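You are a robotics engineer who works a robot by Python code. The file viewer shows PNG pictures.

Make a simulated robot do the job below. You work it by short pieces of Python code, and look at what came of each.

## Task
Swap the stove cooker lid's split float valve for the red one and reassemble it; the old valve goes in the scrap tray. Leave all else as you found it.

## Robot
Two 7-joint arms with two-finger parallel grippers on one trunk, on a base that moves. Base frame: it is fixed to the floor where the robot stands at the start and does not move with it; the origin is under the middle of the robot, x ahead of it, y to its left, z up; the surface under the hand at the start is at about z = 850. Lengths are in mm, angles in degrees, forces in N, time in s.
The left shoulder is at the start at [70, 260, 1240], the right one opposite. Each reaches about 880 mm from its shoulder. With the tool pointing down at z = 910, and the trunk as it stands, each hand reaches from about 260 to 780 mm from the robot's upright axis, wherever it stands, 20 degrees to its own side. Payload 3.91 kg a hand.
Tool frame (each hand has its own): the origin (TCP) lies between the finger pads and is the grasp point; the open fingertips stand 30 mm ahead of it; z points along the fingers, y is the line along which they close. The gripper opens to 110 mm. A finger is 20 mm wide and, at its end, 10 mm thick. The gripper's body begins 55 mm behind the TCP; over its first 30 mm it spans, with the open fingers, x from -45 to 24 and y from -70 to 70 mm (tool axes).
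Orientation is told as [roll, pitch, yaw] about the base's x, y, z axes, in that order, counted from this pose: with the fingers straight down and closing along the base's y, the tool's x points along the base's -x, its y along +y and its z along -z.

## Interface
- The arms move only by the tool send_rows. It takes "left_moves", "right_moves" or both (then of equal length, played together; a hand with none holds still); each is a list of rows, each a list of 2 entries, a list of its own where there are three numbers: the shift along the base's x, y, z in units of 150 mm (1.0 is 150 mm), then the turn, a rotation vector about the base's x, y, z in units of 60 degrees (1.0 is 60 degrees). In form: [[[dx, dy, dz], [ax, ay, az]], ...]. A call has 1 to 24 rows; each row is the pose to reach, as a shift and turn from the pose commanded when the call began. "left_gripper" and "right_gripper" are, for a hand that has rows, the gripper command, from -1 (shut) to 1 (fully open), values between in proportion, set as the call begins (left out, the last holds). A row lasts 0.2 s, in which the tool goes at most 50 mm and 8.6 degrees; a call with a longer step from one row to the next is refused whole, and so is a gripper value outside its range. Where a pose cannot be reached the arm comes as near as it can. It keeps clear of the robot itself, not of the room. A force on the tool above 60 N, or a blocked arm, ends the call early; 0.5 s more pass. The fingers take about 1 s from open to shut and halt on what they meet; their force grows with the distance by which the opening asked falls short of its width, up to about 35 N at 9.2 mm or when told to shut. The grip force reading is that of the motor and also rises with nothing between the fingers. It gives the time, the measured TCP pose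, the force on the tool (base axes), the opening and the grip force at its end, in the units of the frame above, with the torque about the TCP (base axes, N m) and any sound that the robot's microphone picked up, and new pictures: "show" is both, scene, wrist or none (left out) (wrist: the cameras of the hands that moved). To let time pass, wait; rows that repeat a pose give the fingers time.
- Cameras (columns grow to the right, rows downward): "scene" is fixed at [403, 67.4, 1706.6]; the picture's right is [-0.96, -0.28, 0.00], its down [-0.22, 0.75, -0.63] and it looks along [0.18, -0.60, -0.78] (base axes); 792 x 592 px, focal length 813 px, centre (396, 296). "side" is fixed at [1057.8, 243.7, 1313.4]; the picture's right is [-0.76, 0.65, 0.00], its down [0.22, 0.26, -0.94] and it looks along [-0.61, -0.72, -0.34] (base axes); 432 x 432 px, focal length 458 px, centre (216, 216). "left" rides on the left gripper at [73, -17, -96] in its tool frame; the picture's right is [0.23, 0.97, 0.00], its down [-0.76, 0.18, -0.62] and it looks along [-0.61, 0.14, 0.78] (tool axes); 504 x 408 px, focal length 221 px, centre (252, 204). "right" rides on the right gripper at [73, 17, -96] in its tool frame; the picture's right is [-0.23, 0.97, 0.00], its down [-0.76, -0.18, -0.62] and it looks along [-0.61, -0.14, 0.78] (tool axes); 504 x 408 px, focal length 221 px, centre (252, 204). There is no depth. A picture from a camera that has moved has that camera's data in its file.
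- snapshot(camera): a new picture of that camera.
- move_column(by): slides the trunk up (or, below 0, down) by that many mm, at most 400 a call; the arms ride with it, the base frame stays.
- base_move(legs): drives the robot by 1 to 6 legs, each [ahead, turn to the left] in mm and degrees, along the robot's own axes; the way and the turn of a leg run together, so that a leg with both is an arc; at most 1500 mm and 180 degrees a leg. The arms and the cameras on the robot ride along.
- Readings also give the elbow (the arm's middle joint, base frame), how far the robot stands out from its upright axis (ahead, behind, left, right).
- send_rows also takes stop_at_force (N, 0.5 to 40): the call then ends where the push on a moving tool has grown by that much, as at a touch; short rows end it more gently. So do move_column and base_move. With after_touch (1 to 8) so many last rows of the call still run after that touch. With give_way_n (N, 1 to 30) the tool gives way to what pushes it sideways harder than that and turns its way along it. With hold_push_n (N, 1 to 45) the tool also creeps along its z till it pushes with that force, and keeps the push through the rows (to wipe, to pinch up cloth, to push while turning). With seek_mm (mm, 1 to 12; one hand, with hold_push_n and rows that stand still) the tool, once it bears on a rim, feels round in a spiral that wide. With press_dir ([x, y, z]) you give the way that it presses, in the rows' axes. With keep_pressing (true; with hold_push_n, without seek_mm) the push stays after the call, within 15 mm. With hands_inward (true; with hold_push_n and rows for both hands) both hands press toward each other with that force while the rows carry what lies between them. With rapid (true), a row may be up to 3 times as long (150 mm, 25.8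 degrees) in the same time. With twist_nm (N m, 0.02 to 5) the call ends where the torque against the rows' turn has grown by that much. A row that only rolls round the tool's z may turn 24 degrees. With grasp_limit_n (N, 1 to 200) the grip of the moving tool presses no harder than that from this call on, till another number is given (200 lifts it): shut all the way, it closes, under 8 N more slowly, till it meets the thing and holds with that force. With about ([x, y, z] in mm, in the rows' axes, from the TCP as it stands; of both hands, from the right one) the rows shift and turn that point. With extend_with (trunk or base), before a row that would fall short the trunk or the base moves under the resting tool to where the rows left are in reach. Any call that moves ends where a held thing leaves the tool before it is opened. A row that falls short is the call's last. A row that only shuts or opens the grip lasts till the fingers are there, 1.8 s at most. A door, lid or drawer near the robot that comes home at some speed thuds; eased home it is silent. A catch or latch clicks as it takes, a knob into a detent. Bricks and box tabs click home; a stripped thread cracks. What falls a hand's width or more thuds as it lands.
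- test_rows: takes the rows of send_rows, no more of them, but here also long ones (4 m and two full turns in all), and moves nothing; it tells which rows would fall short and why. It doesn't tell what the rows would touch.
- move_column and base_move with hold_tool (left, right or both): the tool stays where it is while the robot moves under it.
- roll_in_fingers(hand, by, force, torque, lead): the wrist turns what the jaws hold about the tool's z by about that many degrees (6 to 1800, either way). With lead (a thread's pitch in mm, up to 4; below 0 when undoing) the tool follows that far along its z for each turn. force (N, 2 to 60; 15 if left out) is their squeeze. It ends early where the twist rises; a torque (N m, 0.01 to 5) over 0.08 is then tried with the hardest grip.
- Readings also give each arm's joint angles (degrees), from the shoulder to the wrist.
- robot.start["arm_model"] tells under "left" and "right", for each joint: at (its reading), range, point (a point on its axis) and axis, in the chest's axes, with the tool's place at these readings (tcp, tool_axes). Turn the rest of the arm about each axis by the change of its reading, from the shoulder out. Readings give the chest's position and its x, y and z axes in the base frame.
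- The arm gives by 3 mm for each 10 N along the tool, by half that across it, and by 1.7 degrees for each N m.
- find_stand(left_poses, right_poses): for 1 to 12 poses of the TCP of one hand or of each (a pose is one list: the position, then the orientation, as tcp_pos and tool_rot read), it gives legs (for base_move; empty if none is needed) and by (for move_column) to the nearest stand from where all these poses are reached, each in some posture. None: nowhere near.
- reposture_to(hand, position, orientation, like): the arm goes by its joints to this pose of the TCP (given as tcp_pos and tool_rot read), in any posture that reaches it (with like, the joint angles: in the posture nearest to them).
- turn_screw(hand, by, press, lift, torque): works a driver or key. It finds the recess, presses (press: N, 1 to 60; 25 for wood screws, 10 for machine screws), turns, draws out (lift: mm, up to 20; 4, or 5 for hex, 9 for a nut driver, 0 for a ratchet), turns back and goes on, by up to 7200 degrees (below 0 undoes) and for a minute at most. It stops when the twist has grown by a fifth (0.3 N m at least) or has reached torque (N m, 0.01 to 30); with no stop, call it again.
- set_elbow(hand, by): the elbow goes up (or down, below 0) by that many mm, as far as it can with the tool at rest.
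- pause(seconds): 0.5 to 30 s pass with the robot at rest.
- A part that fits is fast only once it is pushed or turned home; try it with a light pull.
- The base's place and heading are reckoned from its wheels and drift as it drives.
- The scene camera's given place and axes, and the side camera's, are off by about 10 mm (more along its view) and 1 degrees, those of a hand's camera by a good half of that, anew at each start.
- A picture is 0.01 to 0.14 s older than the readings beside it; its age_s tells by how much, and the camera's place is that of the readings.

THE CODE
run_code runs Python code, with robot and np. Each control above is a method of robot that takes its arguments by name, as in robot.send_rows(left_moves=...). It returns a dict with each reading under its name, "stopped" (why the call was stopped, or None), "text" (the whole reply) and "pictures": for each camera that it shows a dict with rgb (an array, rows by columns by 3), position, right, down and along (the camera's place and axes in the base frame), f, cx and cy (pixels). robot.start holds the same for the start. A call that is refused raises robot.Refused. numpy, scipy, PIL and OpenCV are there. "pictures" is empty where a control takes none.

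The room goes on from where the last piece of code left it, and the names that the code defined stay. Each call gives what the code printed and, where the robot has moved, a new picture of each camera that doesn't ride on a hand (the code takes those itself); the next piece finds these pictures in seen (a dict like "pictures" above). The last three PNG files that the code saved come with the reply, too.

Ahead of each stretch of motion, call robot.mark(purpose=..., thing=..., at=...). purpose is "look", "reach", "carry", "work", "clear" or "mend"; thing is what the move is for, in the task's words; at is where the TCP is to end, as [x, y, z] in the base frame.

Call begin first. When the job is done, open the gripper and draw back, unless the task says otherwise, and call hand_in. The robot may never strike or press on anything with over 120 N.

Request:
begin()

```text
The code runs in /workdir/runs/start0.
t: 0.0
left_tcp_pos: [527.0, -27.7, 1114.3]
left_tool_rot: [-0.1, 0.0, 0.0]
left_wrist_force: [0.1, 0.4, 0.5]
left_wrist_torque: [-0.03, -0.01, -0.02]
left_gripper_width: 109.5
left_grip_force: 0.0
left_joint angles: [128.9, -10.9, -128.4, 83.3, -47.0, 42.9, -172.4]
left_elbow: [366.8, 164.2, 1455.2]
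right_tcp_pos: [441.5, -469.0, 1174.4]
right_tool_rot: [0.0, 0.0, 0.1]
right_wrist_force: [-0.1, 0.3, 0.4]
right_wrist_torque: [-0.02, -0.01, 0.01]
right_gripper_width: 110.0
right_grip_force: 0.2
right_joint angles: [-21.6, 135.7, 18.7, 107.7, -65.3, 36.3, 132.5]
right_elbow: [201.3, -516.6, 1488.5]
trunk travel left (down, up): [-750.0, 190.0]
robot x, y, heading: [-3.1, -1.5, 0.1]
stands out: [574.0, 284.0, 326.0, 600.0]
chest position: [0.7, -0.8, 1241.1]
chest axes: [[1.0, 0.0, -0.0002], [0.0, 1.0, 0.0002], [0.0002, -0.0002, 1.0]]
at 0 s; pictures: scene, side
```

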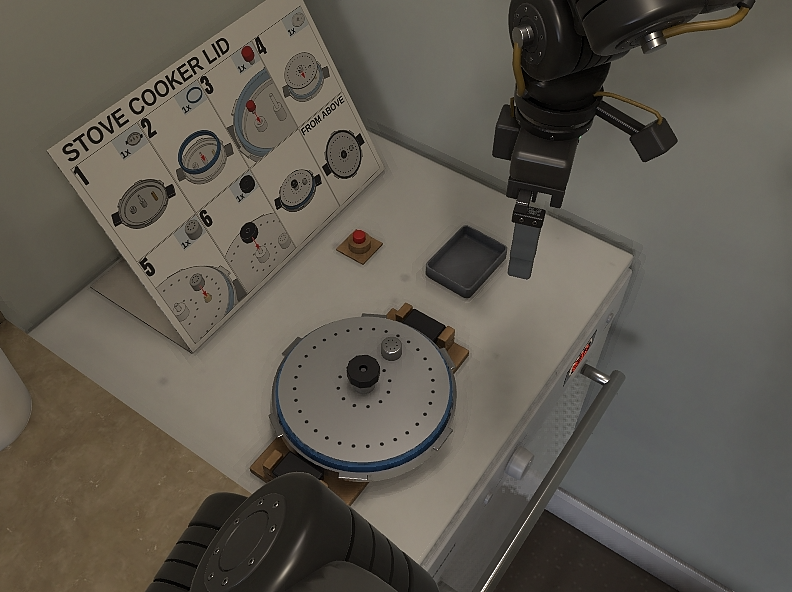

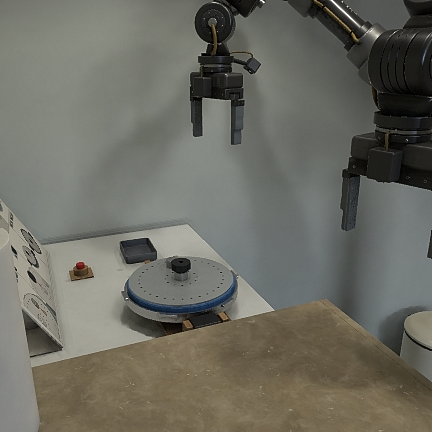

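```python
from PIL import Image
import numpy as np, cv2
print(robot.start.keys())
P=robot.start['pictures']
for k,v in P.items(): print(k,{a:(b if a!='rgb' else b.shape) for a,b in v.items()})
def crop(p,box,s,name):
    im=Image.fromarray(np.asarray(p['rgb'] if isinstance(p,dict) else p).astype(np.uint8)).crop(box)
    im=im.resize((int(im.width*s),int(im.height*s)),Image.LANCZOS); im.save(name)
crop(P['scene'],(40,0,400,360),3.5,'card.png')
crop(P['scene'],(230,200,530,520),4,'lid.png')
crop(P['side'],(40,210,280,370),5,'side.png')
print(robot.start['arm_model'])
```

```text
dict_keys(['stopped', 'text', 't', 'left_tcp_pos', 'left_tool_rot', 'left_wrist_force', 'left_wrist_torque', 'left_gripper_width', 'left_grip_force', 'left_joint angles', 'left_elbow', 'right_tcp_pos', 'right_tool_rot', 'right_wrist_force', 'right_wrist_torque', 'right_gripper_width', 'right_grip_force', 'right_joint angles', 'right_elbow', 'trunk travel left (down, up)', 'robot x, y, heading', 'stands out', 'chest position', 'chest axes', 'pictures', 'arm_model'])
scene {'position': array([ 403. ,   67.4, 1706.6]), 'right': array([-0.9591, -0.2831,  0.    ]), 'down': array([-0.2199,  0.7451, -0.6296]), 'along': array([ 0.1782, -0.6039, -0.7769]), 'f': 813.3, 'cx': 396.0, 'cy': 296.0, 'age_s': 0.085, 'rgb': (592, 792, 3)}
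right {'position': array([ 369.1, -452.9, 1270.9]), 'right': array([2.271e-01, 9.739e-01, 1.000e-04]), 'down': array([ 0.7617, -0.1777,  0.6232]), 'along': array([ 0.607 , -0.1414, -0.7821]), 'f': 221.4, 'cx': 252.0, 'cy': 204.0, 'age_s': 0.027, 'rgb': (408, 504, 3)}
left {'position': array([ 455.4,  -45.8, 1210.5]), 'right': array([-2.270e-01,  9.739e-01,  3.000e-04]), 'down': array([0.7617, 0.1773, 0.6233]), 'along': array([ 0.607 ,  0.1418, -0.782 ]), 'f': 221.4, 'cx': 252.0, 'cy': 204.0, 'age_s': 0.036, 'rgb': (408, 504, 3)}
side {'position': array([1057.8,  243.7, 1313.4]), 'right': array([-0.7594,  0.6506,  0.    ]), 'down': array([ 0.2185,  0.2551, -0.9419]), 'along': array([-0.6128, -0.7153, -0.3359]), 'f': 458.4, 'cx': 216.0, 'cy': 216.0, 'age_s': 0.094, 'rgb': (432, 432, 3)}
{'left': {'at': [128.92, -10.86, -128.38, 83.27, -47.03, 42.85, -172.39], 'range': [[-66.0, 170.0], [-23.0, 147.0], [-147.0, 147.0], [2.0, 144.0], [-84.0, 84.0], [-115.0, 115.0], [-172.0, 172.0]], 'point': [[69.8, 188.1, 0.0], [69.8, 260.4, 0.0], [156.5, 239.1, 70.1], [367.4, 165.3, 215.7], [474.2, -20.2, 120.9], [526.5, -27.2, 64.1], [526.5, -27.2, 9.1]], 'axis': [[0.0, -1.0, 0.0002], [-0.6283, 0.0002, 0.778], [-0.764, 0.1882, -0.6171], [0.5835, 0.6097, -0.5365], [-0.7265, 0.0967, -0.6803], [0.1322, 0.9912, -0.0002], [-0.0002, 0.0003, 1.0]], 'slides': [False, False, False, False, False, False, False], 'tcp': [526.5, -27.3, -125.9], 'tool_axes': [[-1.0, -0.0002, -0.0002], [-0.0002, 1.0, -0.0003], [0.0002, -0.0003, -1.0]]}, 'right': {'at': [-21.55, 135.73, 18.7, 107.74, -65.34, 36.29, 132.46], 'range': [[-66.0, 170.0], [-23.0, 147.0], [-147.0, 147.0], [2.0, 144.0], [-84.0, 84.0], [-115.0, 115.0], [-172.0, 172.0]], 'point': [[69.8, -187.5, 0.1], [69.8, -259.9, 0.1], [99.6, -339.1, 75.8], [199.2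, -516.8, 247.9], [410.3, -435.2, 188.3], [441.3, -469.0, 125.8], [441.4, -469.0, 70.8]], 'axis': [[0.0, -1.0, 0.0002], [-0.9301, 0.0001, 0.3672], [0.2629, -0.6979, 0.6662], [-0.0554, 0.6784, 0.7326], [0.5438, -0.5948, 0.592], [0.7378, 0.675, 0.0004], [0.0003, 0.0002, -1.0]], 'slides': [False, False, False, False, False, False, False], 'tcp': [441.4, -469.0, -64.2], 'tool_axes': [[-1.0, 0.0002, -0.0003], [0.0002, 1.0, 0.0002], [0.0003, 0.0002, -1.0]]}}
at 0 s; pictures: card.png, lid.png, side.png
```

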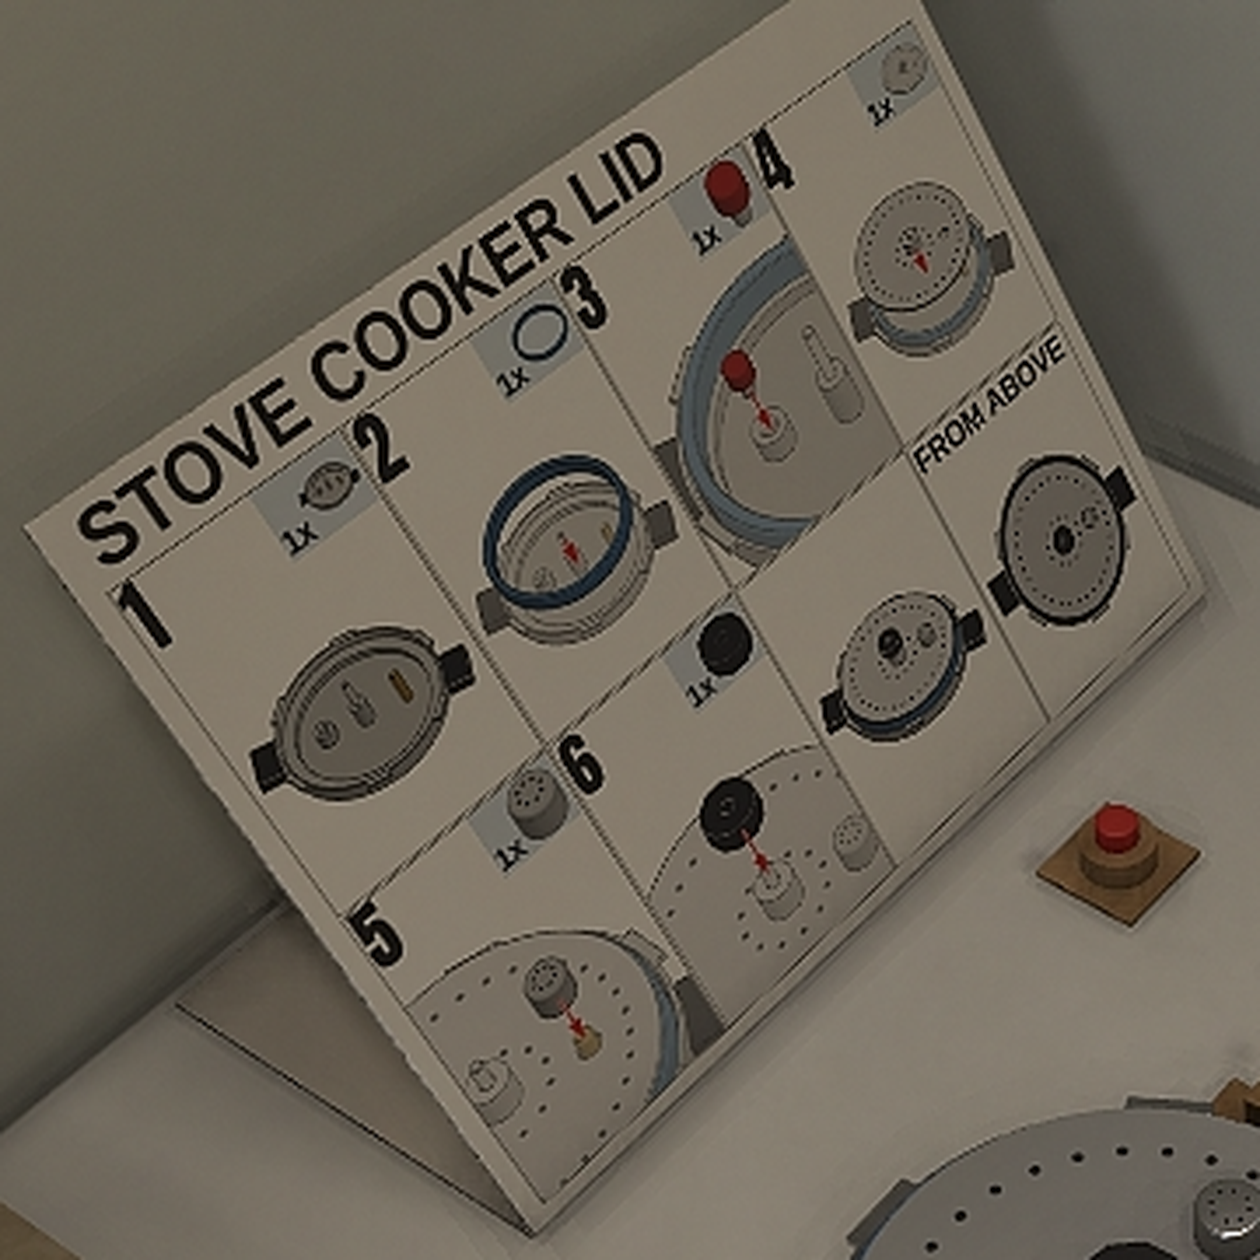

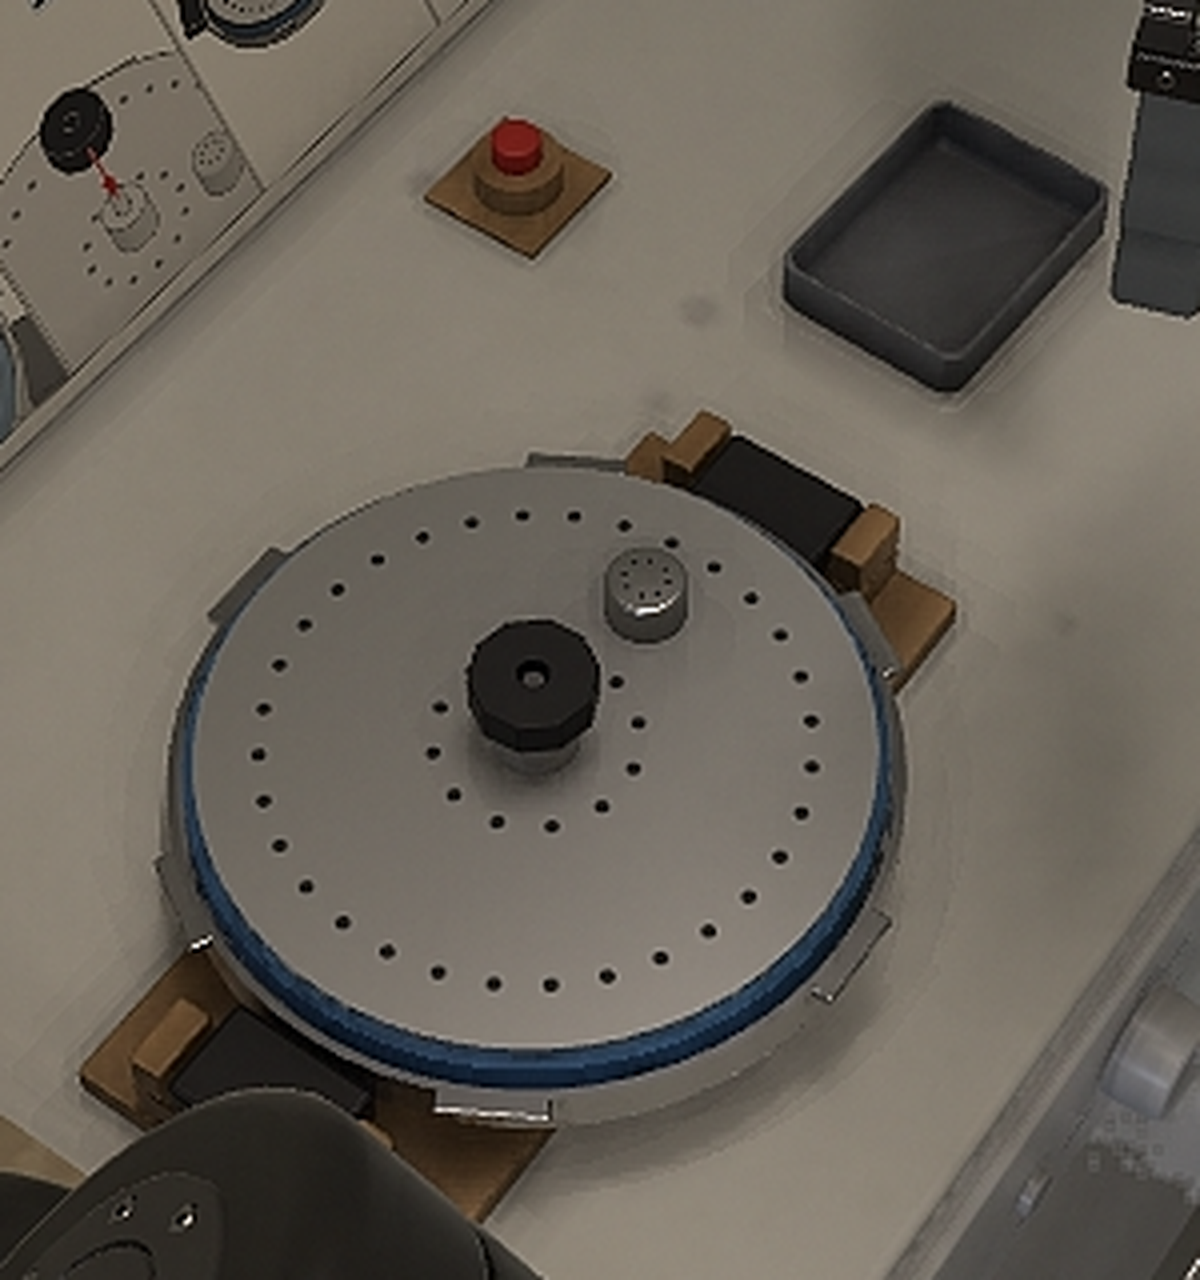

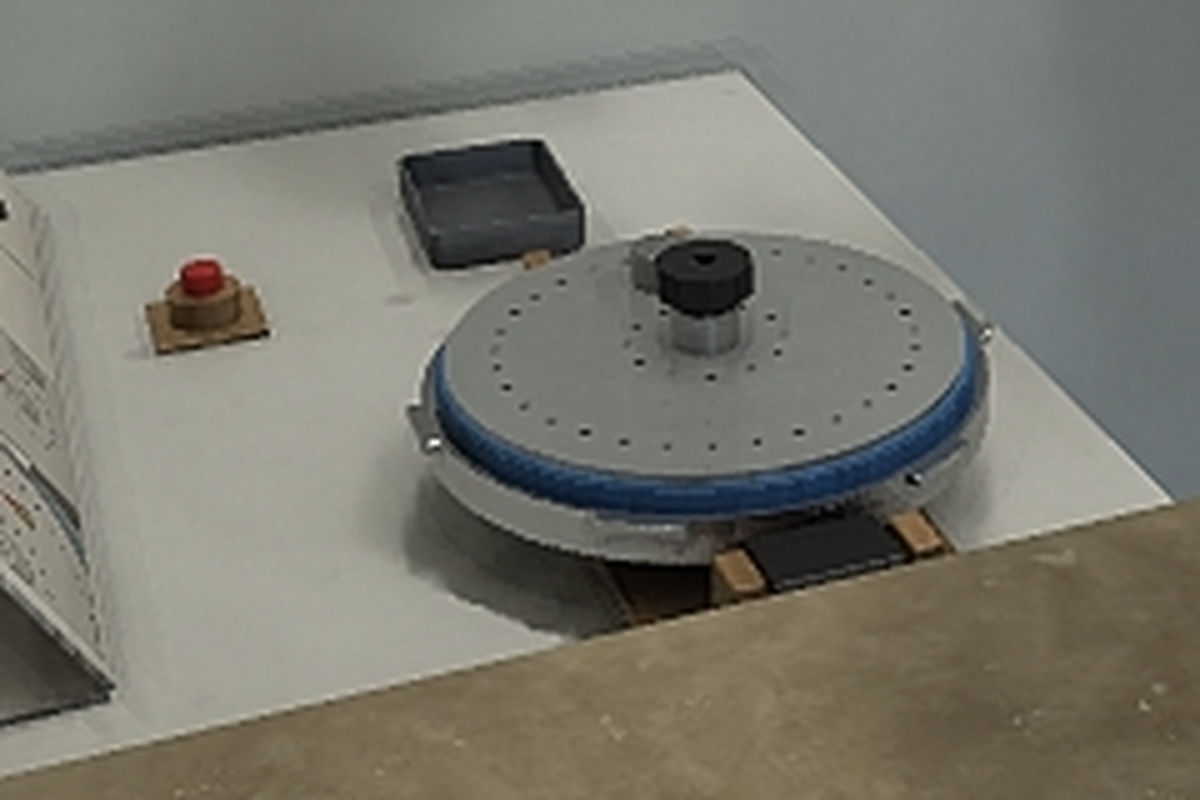

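```python
def snap(cam,n=1):
    ps=[]
    for i in range(n):
        r=robot.snapshot(camera=cam); ps.append(r['pictures'][cam])
    p=dict(ps[-1]); p['rgb']=np.mean([q['rgb'].astype(float) for q in ps],0)
    return p
S0=snap('scene',6); D0=snap('side',6)
L0=snap('left',2); R0=snap('right',2)
src=np.float32([[47,150],[296,-15],[384,171],[192,353]])
dst=np.float32([[0,0],[1600,0],[1600,1130],[0,1130]])
H=cv2.getPerspectiveTransform(src,dst)
w=cv2.warpPerspective(S0['rgb'].astype(np.float32),H,(1600,1130),flags=cv2.INTER_CUBIC)
Image.fromarray(np.clip(w*1.6,0,255).astype(np.uint8)).save('card.png')
crop(L0,(0,0,504,408),2.5,'l.png');crop(R0,(0,0,504,408),2.5,'r.png')
```

```text
at 0 s; pictures: card.png, l.png, r.png
```

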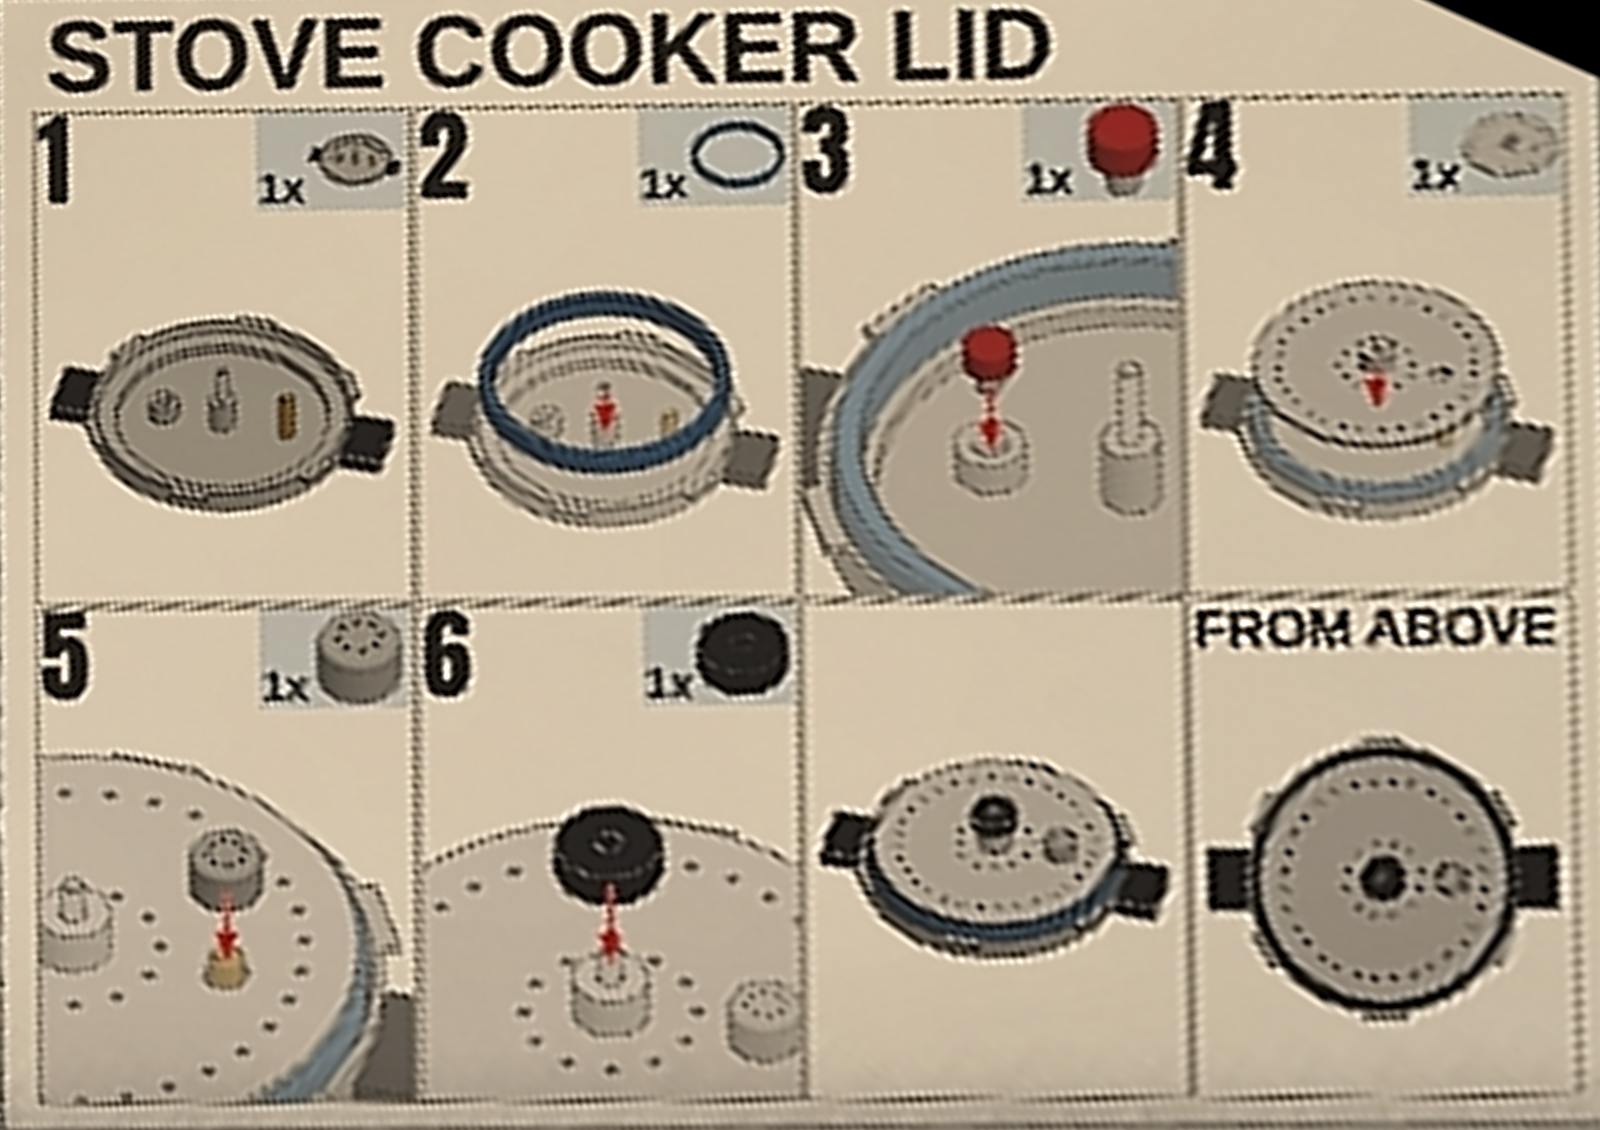

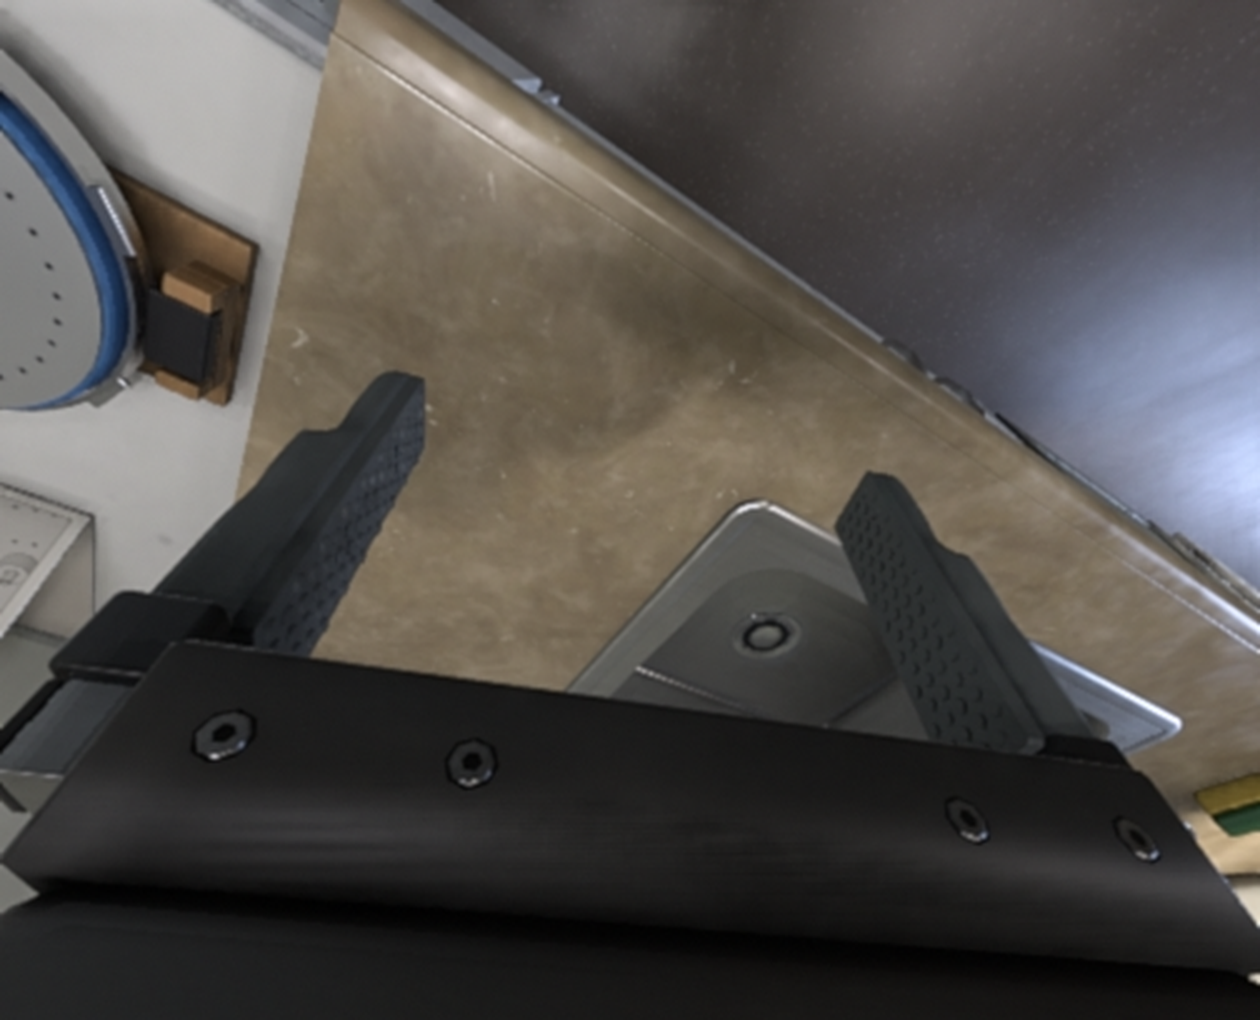

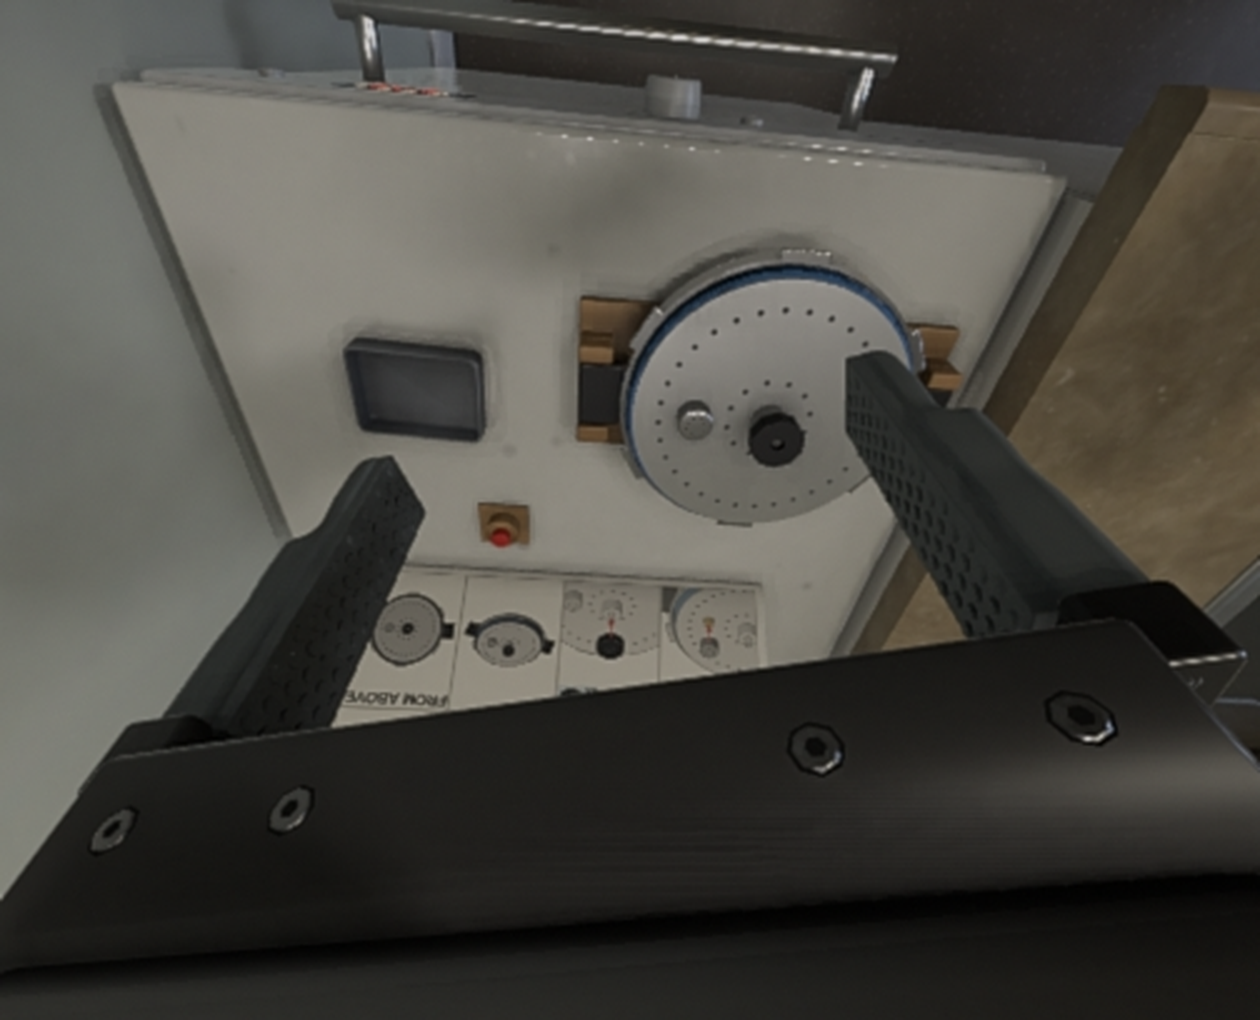

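```python
from scipy.spatial.transform import Rotation as Rot
from scipy.optimize import least_squares
from PIL import ImageDraw
def ray(p,u,v):
    d=p['along']+p['right']*(u-p['cx'])/p['f']+p['down']*(v-p['cy'])/p['f']; return d/np.linalg.norm(d)
def proj(p,X):
    d=np.asarray(X,float)-p['position']; z=d@p['along']
    return np.stack([p['cx']+p['f']*(d@p['right'])/z,p['cy']+p['f']*(d@p['down'])/z],-1)
def atz(p,u,v,z):
    d=ray(p,u,v); return p['position']+d*(z-p['position'][2])/d[2]
def tri(obs):
    A=np.zeros((3,3));b=np.zeros(3)
    for p,u,v in obs:
        d=ray(p,u,v);M=np.eye(3)-np.outer(d,d);A+=M;b+=M@p['position']
    X=np.linalg.solve(A,b)
    return X,[np.round(proj(p,X)-[u,v],1) for p,u,v in obs]
def zoom(p,box,s,name,gain=1.0,marks=None,step=10,lines=None):
    a=np.clip(np.asarray(p['rgb'],float)*gain,0,255).astype(np.uint8)
    im=Image.fromarray(a).crop(box); im=im.resize((int(im.width*s),int(im.height*s)),Image.BICUBIC)
    d=ImageDraw.Draw(im)
    for u in range((box[0]//step+1)*step,box[2],step):
        x=(u-box[0])*s; d.line([x,0,x,8],fill=(255,255,0)); d.text((x+2,8),str(u),fill=(255,255,0))
    for v in range((box[1]//step+1)*step,box[3],step):
        y=(v-box[1])*s; d.line([0,y,8,y],fill=(255,255,0)); d.text((10,y-4),str(v),fill=(255,255,0))
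    if marks is not None:
        for u,v in marks:
            x=(u-box[0])*s;y=(v-box[1])*s; d.ellipse([x-1.5,y-1.5,x+1.5,y+1.5],fill=(0,255,0))
    im.save(name)
R0=snap('right',6)
zoom(S0,(260,290,480,490),6,'a.png',1.5)
zoom(R0,(220,90,390,220),8,'b.png',1.3)
zoom(D0,(110,245,250,335),9,'c.png',1.3)
```

```text
at 0 s; pictures: a.png, b.png, c.png
```

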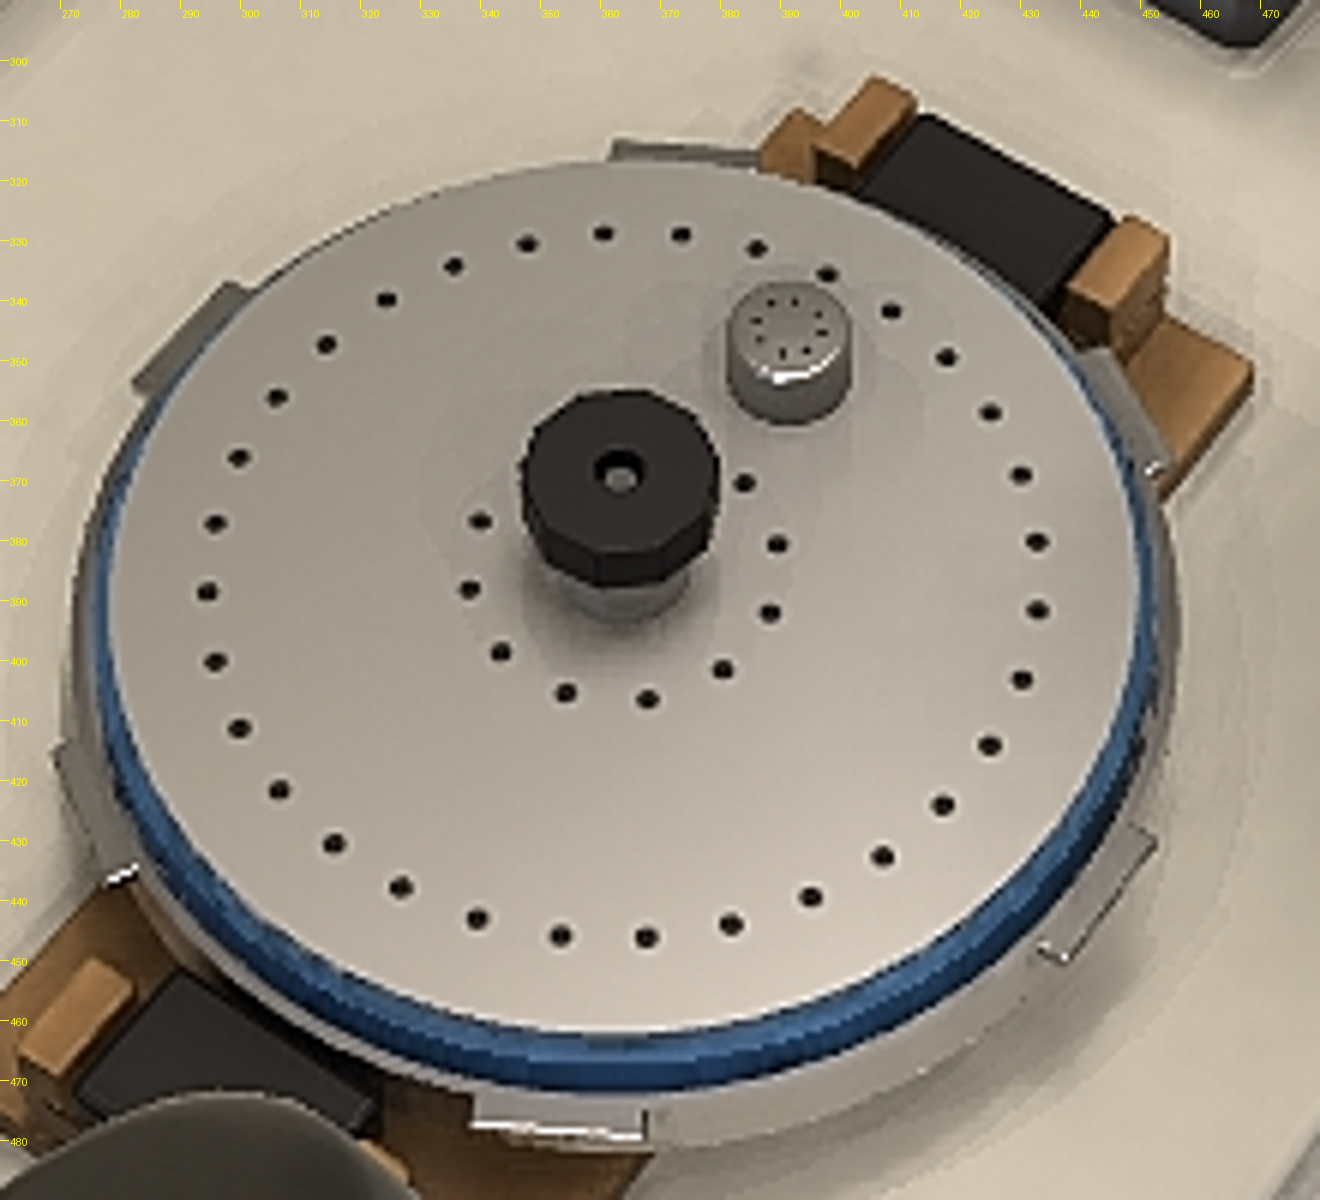

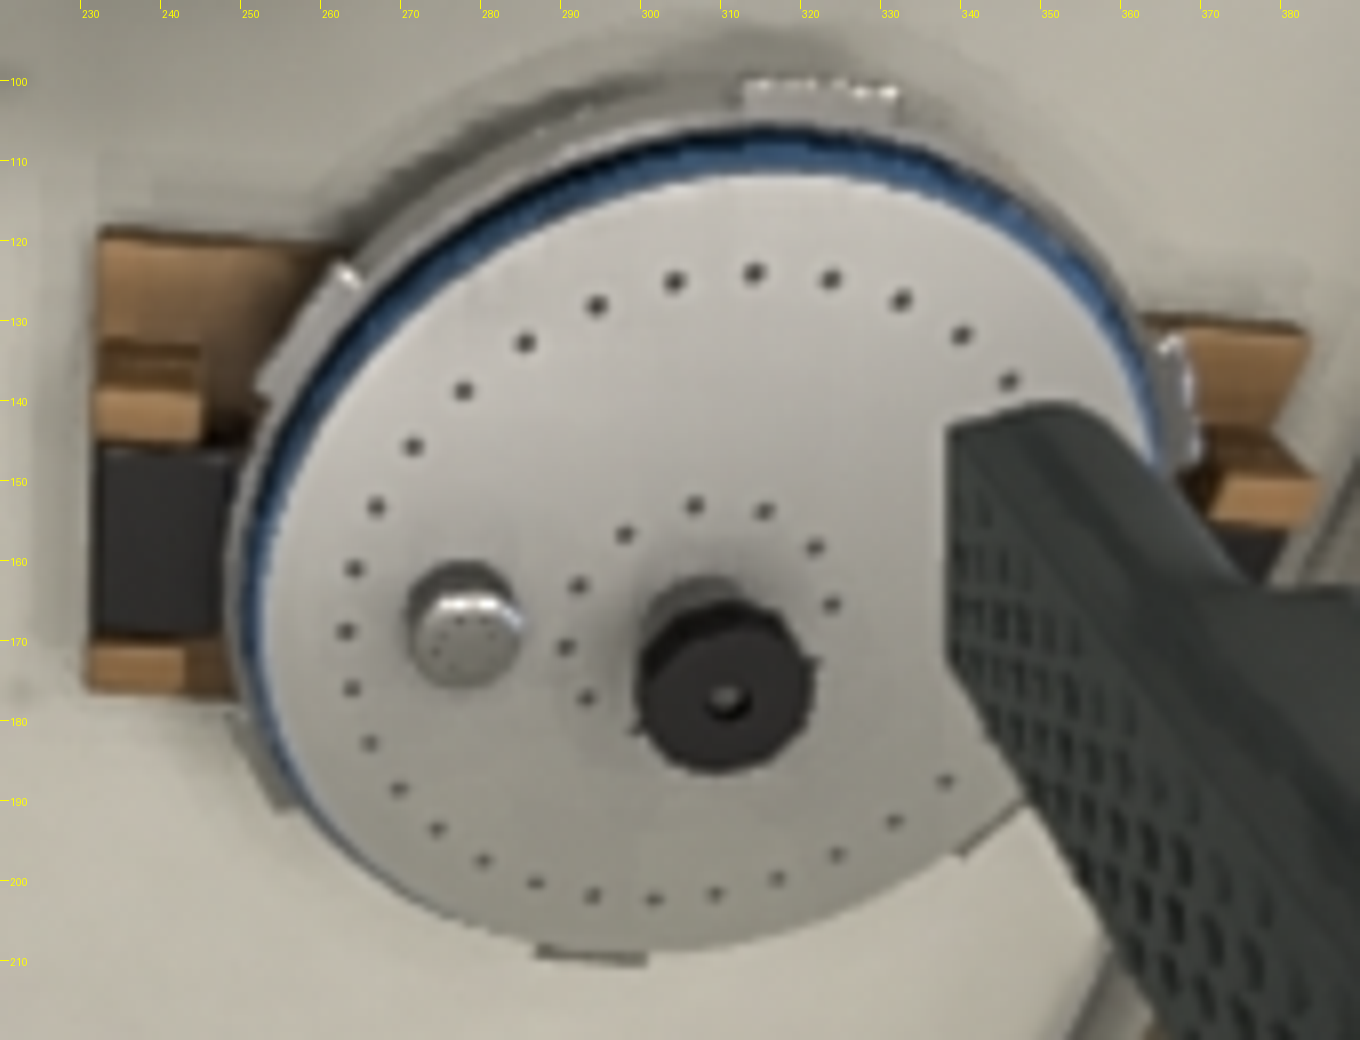

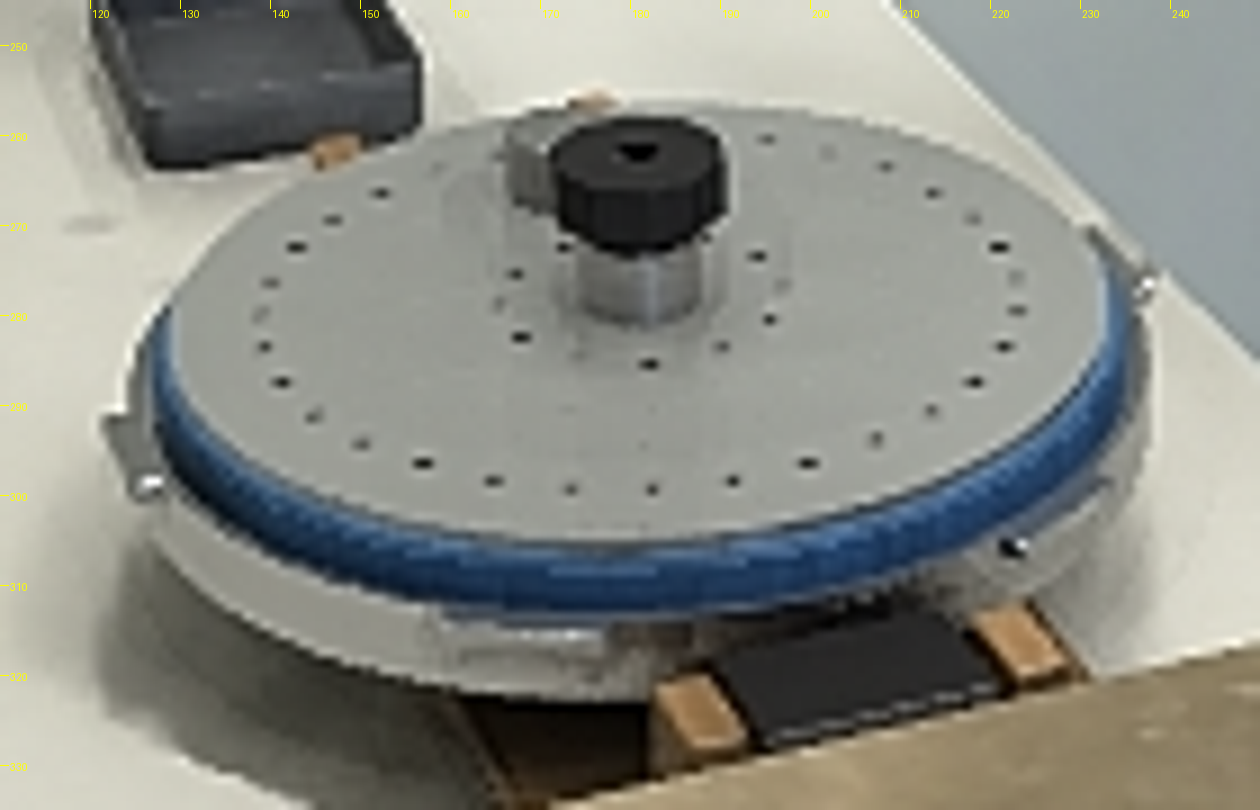

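```python
def Sz(x,y): return (S0,260+x/6,290+y/6)
def Rz(x,y): return (R0,220+x/8,90+y/8)
def Dz(x,y): return (D0,110+x/9,245+y/9)
print('knob top',tri([Sz(619,470),Rz(728,703),Dz(636,152)]))
print('knob top SR',tri([Sz(619,470),Rz(728,703)]))
print('knob top SD',tri([Sz(619,470),Dz(636,152)]))
print('cap top',tri([Sz(789,326),Rz(464,641)]))
print('board corner',tri([Sz(1253,366),Rz(100,232)]))
print('red',tri([(S0,359,236),(R0,200.5,215.5),(D0,80.3,264)]))
for z in (850,):
  for n,(u,v) in dict(c1=(633,255),c2=(424,566),c3=(28,335),c4=(383,172),c5=(192,353),c6=(91,287),t1=(466,298),t2=(426,276),t3=(506,256)).items(): print(n,atz(S0,u,v,z))
print('table corner',tri([(S0,633,255),(R0,46,34),(D0,188,224)]))
print('card corner',tri([(S0,192,353),(R0,305,233),(D0,62.5,349)]))
print('counter corner',tri([(R0,480,36),(D0,326,299)]))
zoom(S0,(320,205,520,310),7,'a.png',1.5)
zoom(R0,(120,120,240,230),10,'b.png',1.3)
zoom(D0,(55,225,175,290),11,'c.png',1.3)
```

```text
knob top (array([ 588.05034017, -406.04050592,  941.97903781]), [array([-5.9,  6. ]), array([-4. , -0.7]), array([ 0.9, -3.3])])
knob top SR (array([ 578.90039104, -402.85558813,  961.3831972 ]), [array([0.5, 0.5]), array([-0.1,  0.5])])
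knob top SD (array([ 584.50991963, -418.79594111,  931.45670449]), [array([0.9, 2.9]), array([-1.5, -1. ])])
cap top (array([ 561.45684871, -453.20446873,  946.01359465]), [array([0.5, 0.6]), array([-0.1,  0.5])])
board corner (array([ 480.5527066 , -513.02377059,  884.83164679]), [array([0.1, 0. ]), array([0. , 0.1])])
red (array([ 680.71810856, -659.8444079 ,  872.21846297]), [array([-6.3,  4.5]), array([-3.1, -0.8]), array([ 0.9, -2.1])])
c1 [ 299.30899619 -764.82734749  850.        ]
c2 [ 465.71083606 -250.84435361  850.        ]
c3 [1041.53163611 -399.66918942  850.        ]
c4 [ 688.64445151 -829.54346301  850.        ]
c5 [ 823.83669225 -434.09698899  850.        ]
c6 [1004.13050649 -495.53370052  850.        ]
t1 [ 507.65890025 -621.92424184  850.        ]
t2 [ 569.75925458 -644.35322287  850.        ]
t3 [ 471.09248875 -712.14594373  850.        ]
table corner (array([ 301.15448369, -767.47602476,  840.60522544]), [array([-2.6,  2.8]), array([-3.7, -2. ]), array([-0.4, -0.5])])
card corner (array([ 826.18514767, -420.6414506 ,  849.36762635]), [array([-6.1,  8.2]), array([-3.3,  0.3]), array([ 1.5, -4.3])])
counter corner (array([ 447.37794107, -167.0784233 ,  906.9634804 ]), [array([-3.3,  2.6]), array([ 1.9, -0.6])])
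at 0 s; pictures: a.png, b.png, c.png
```

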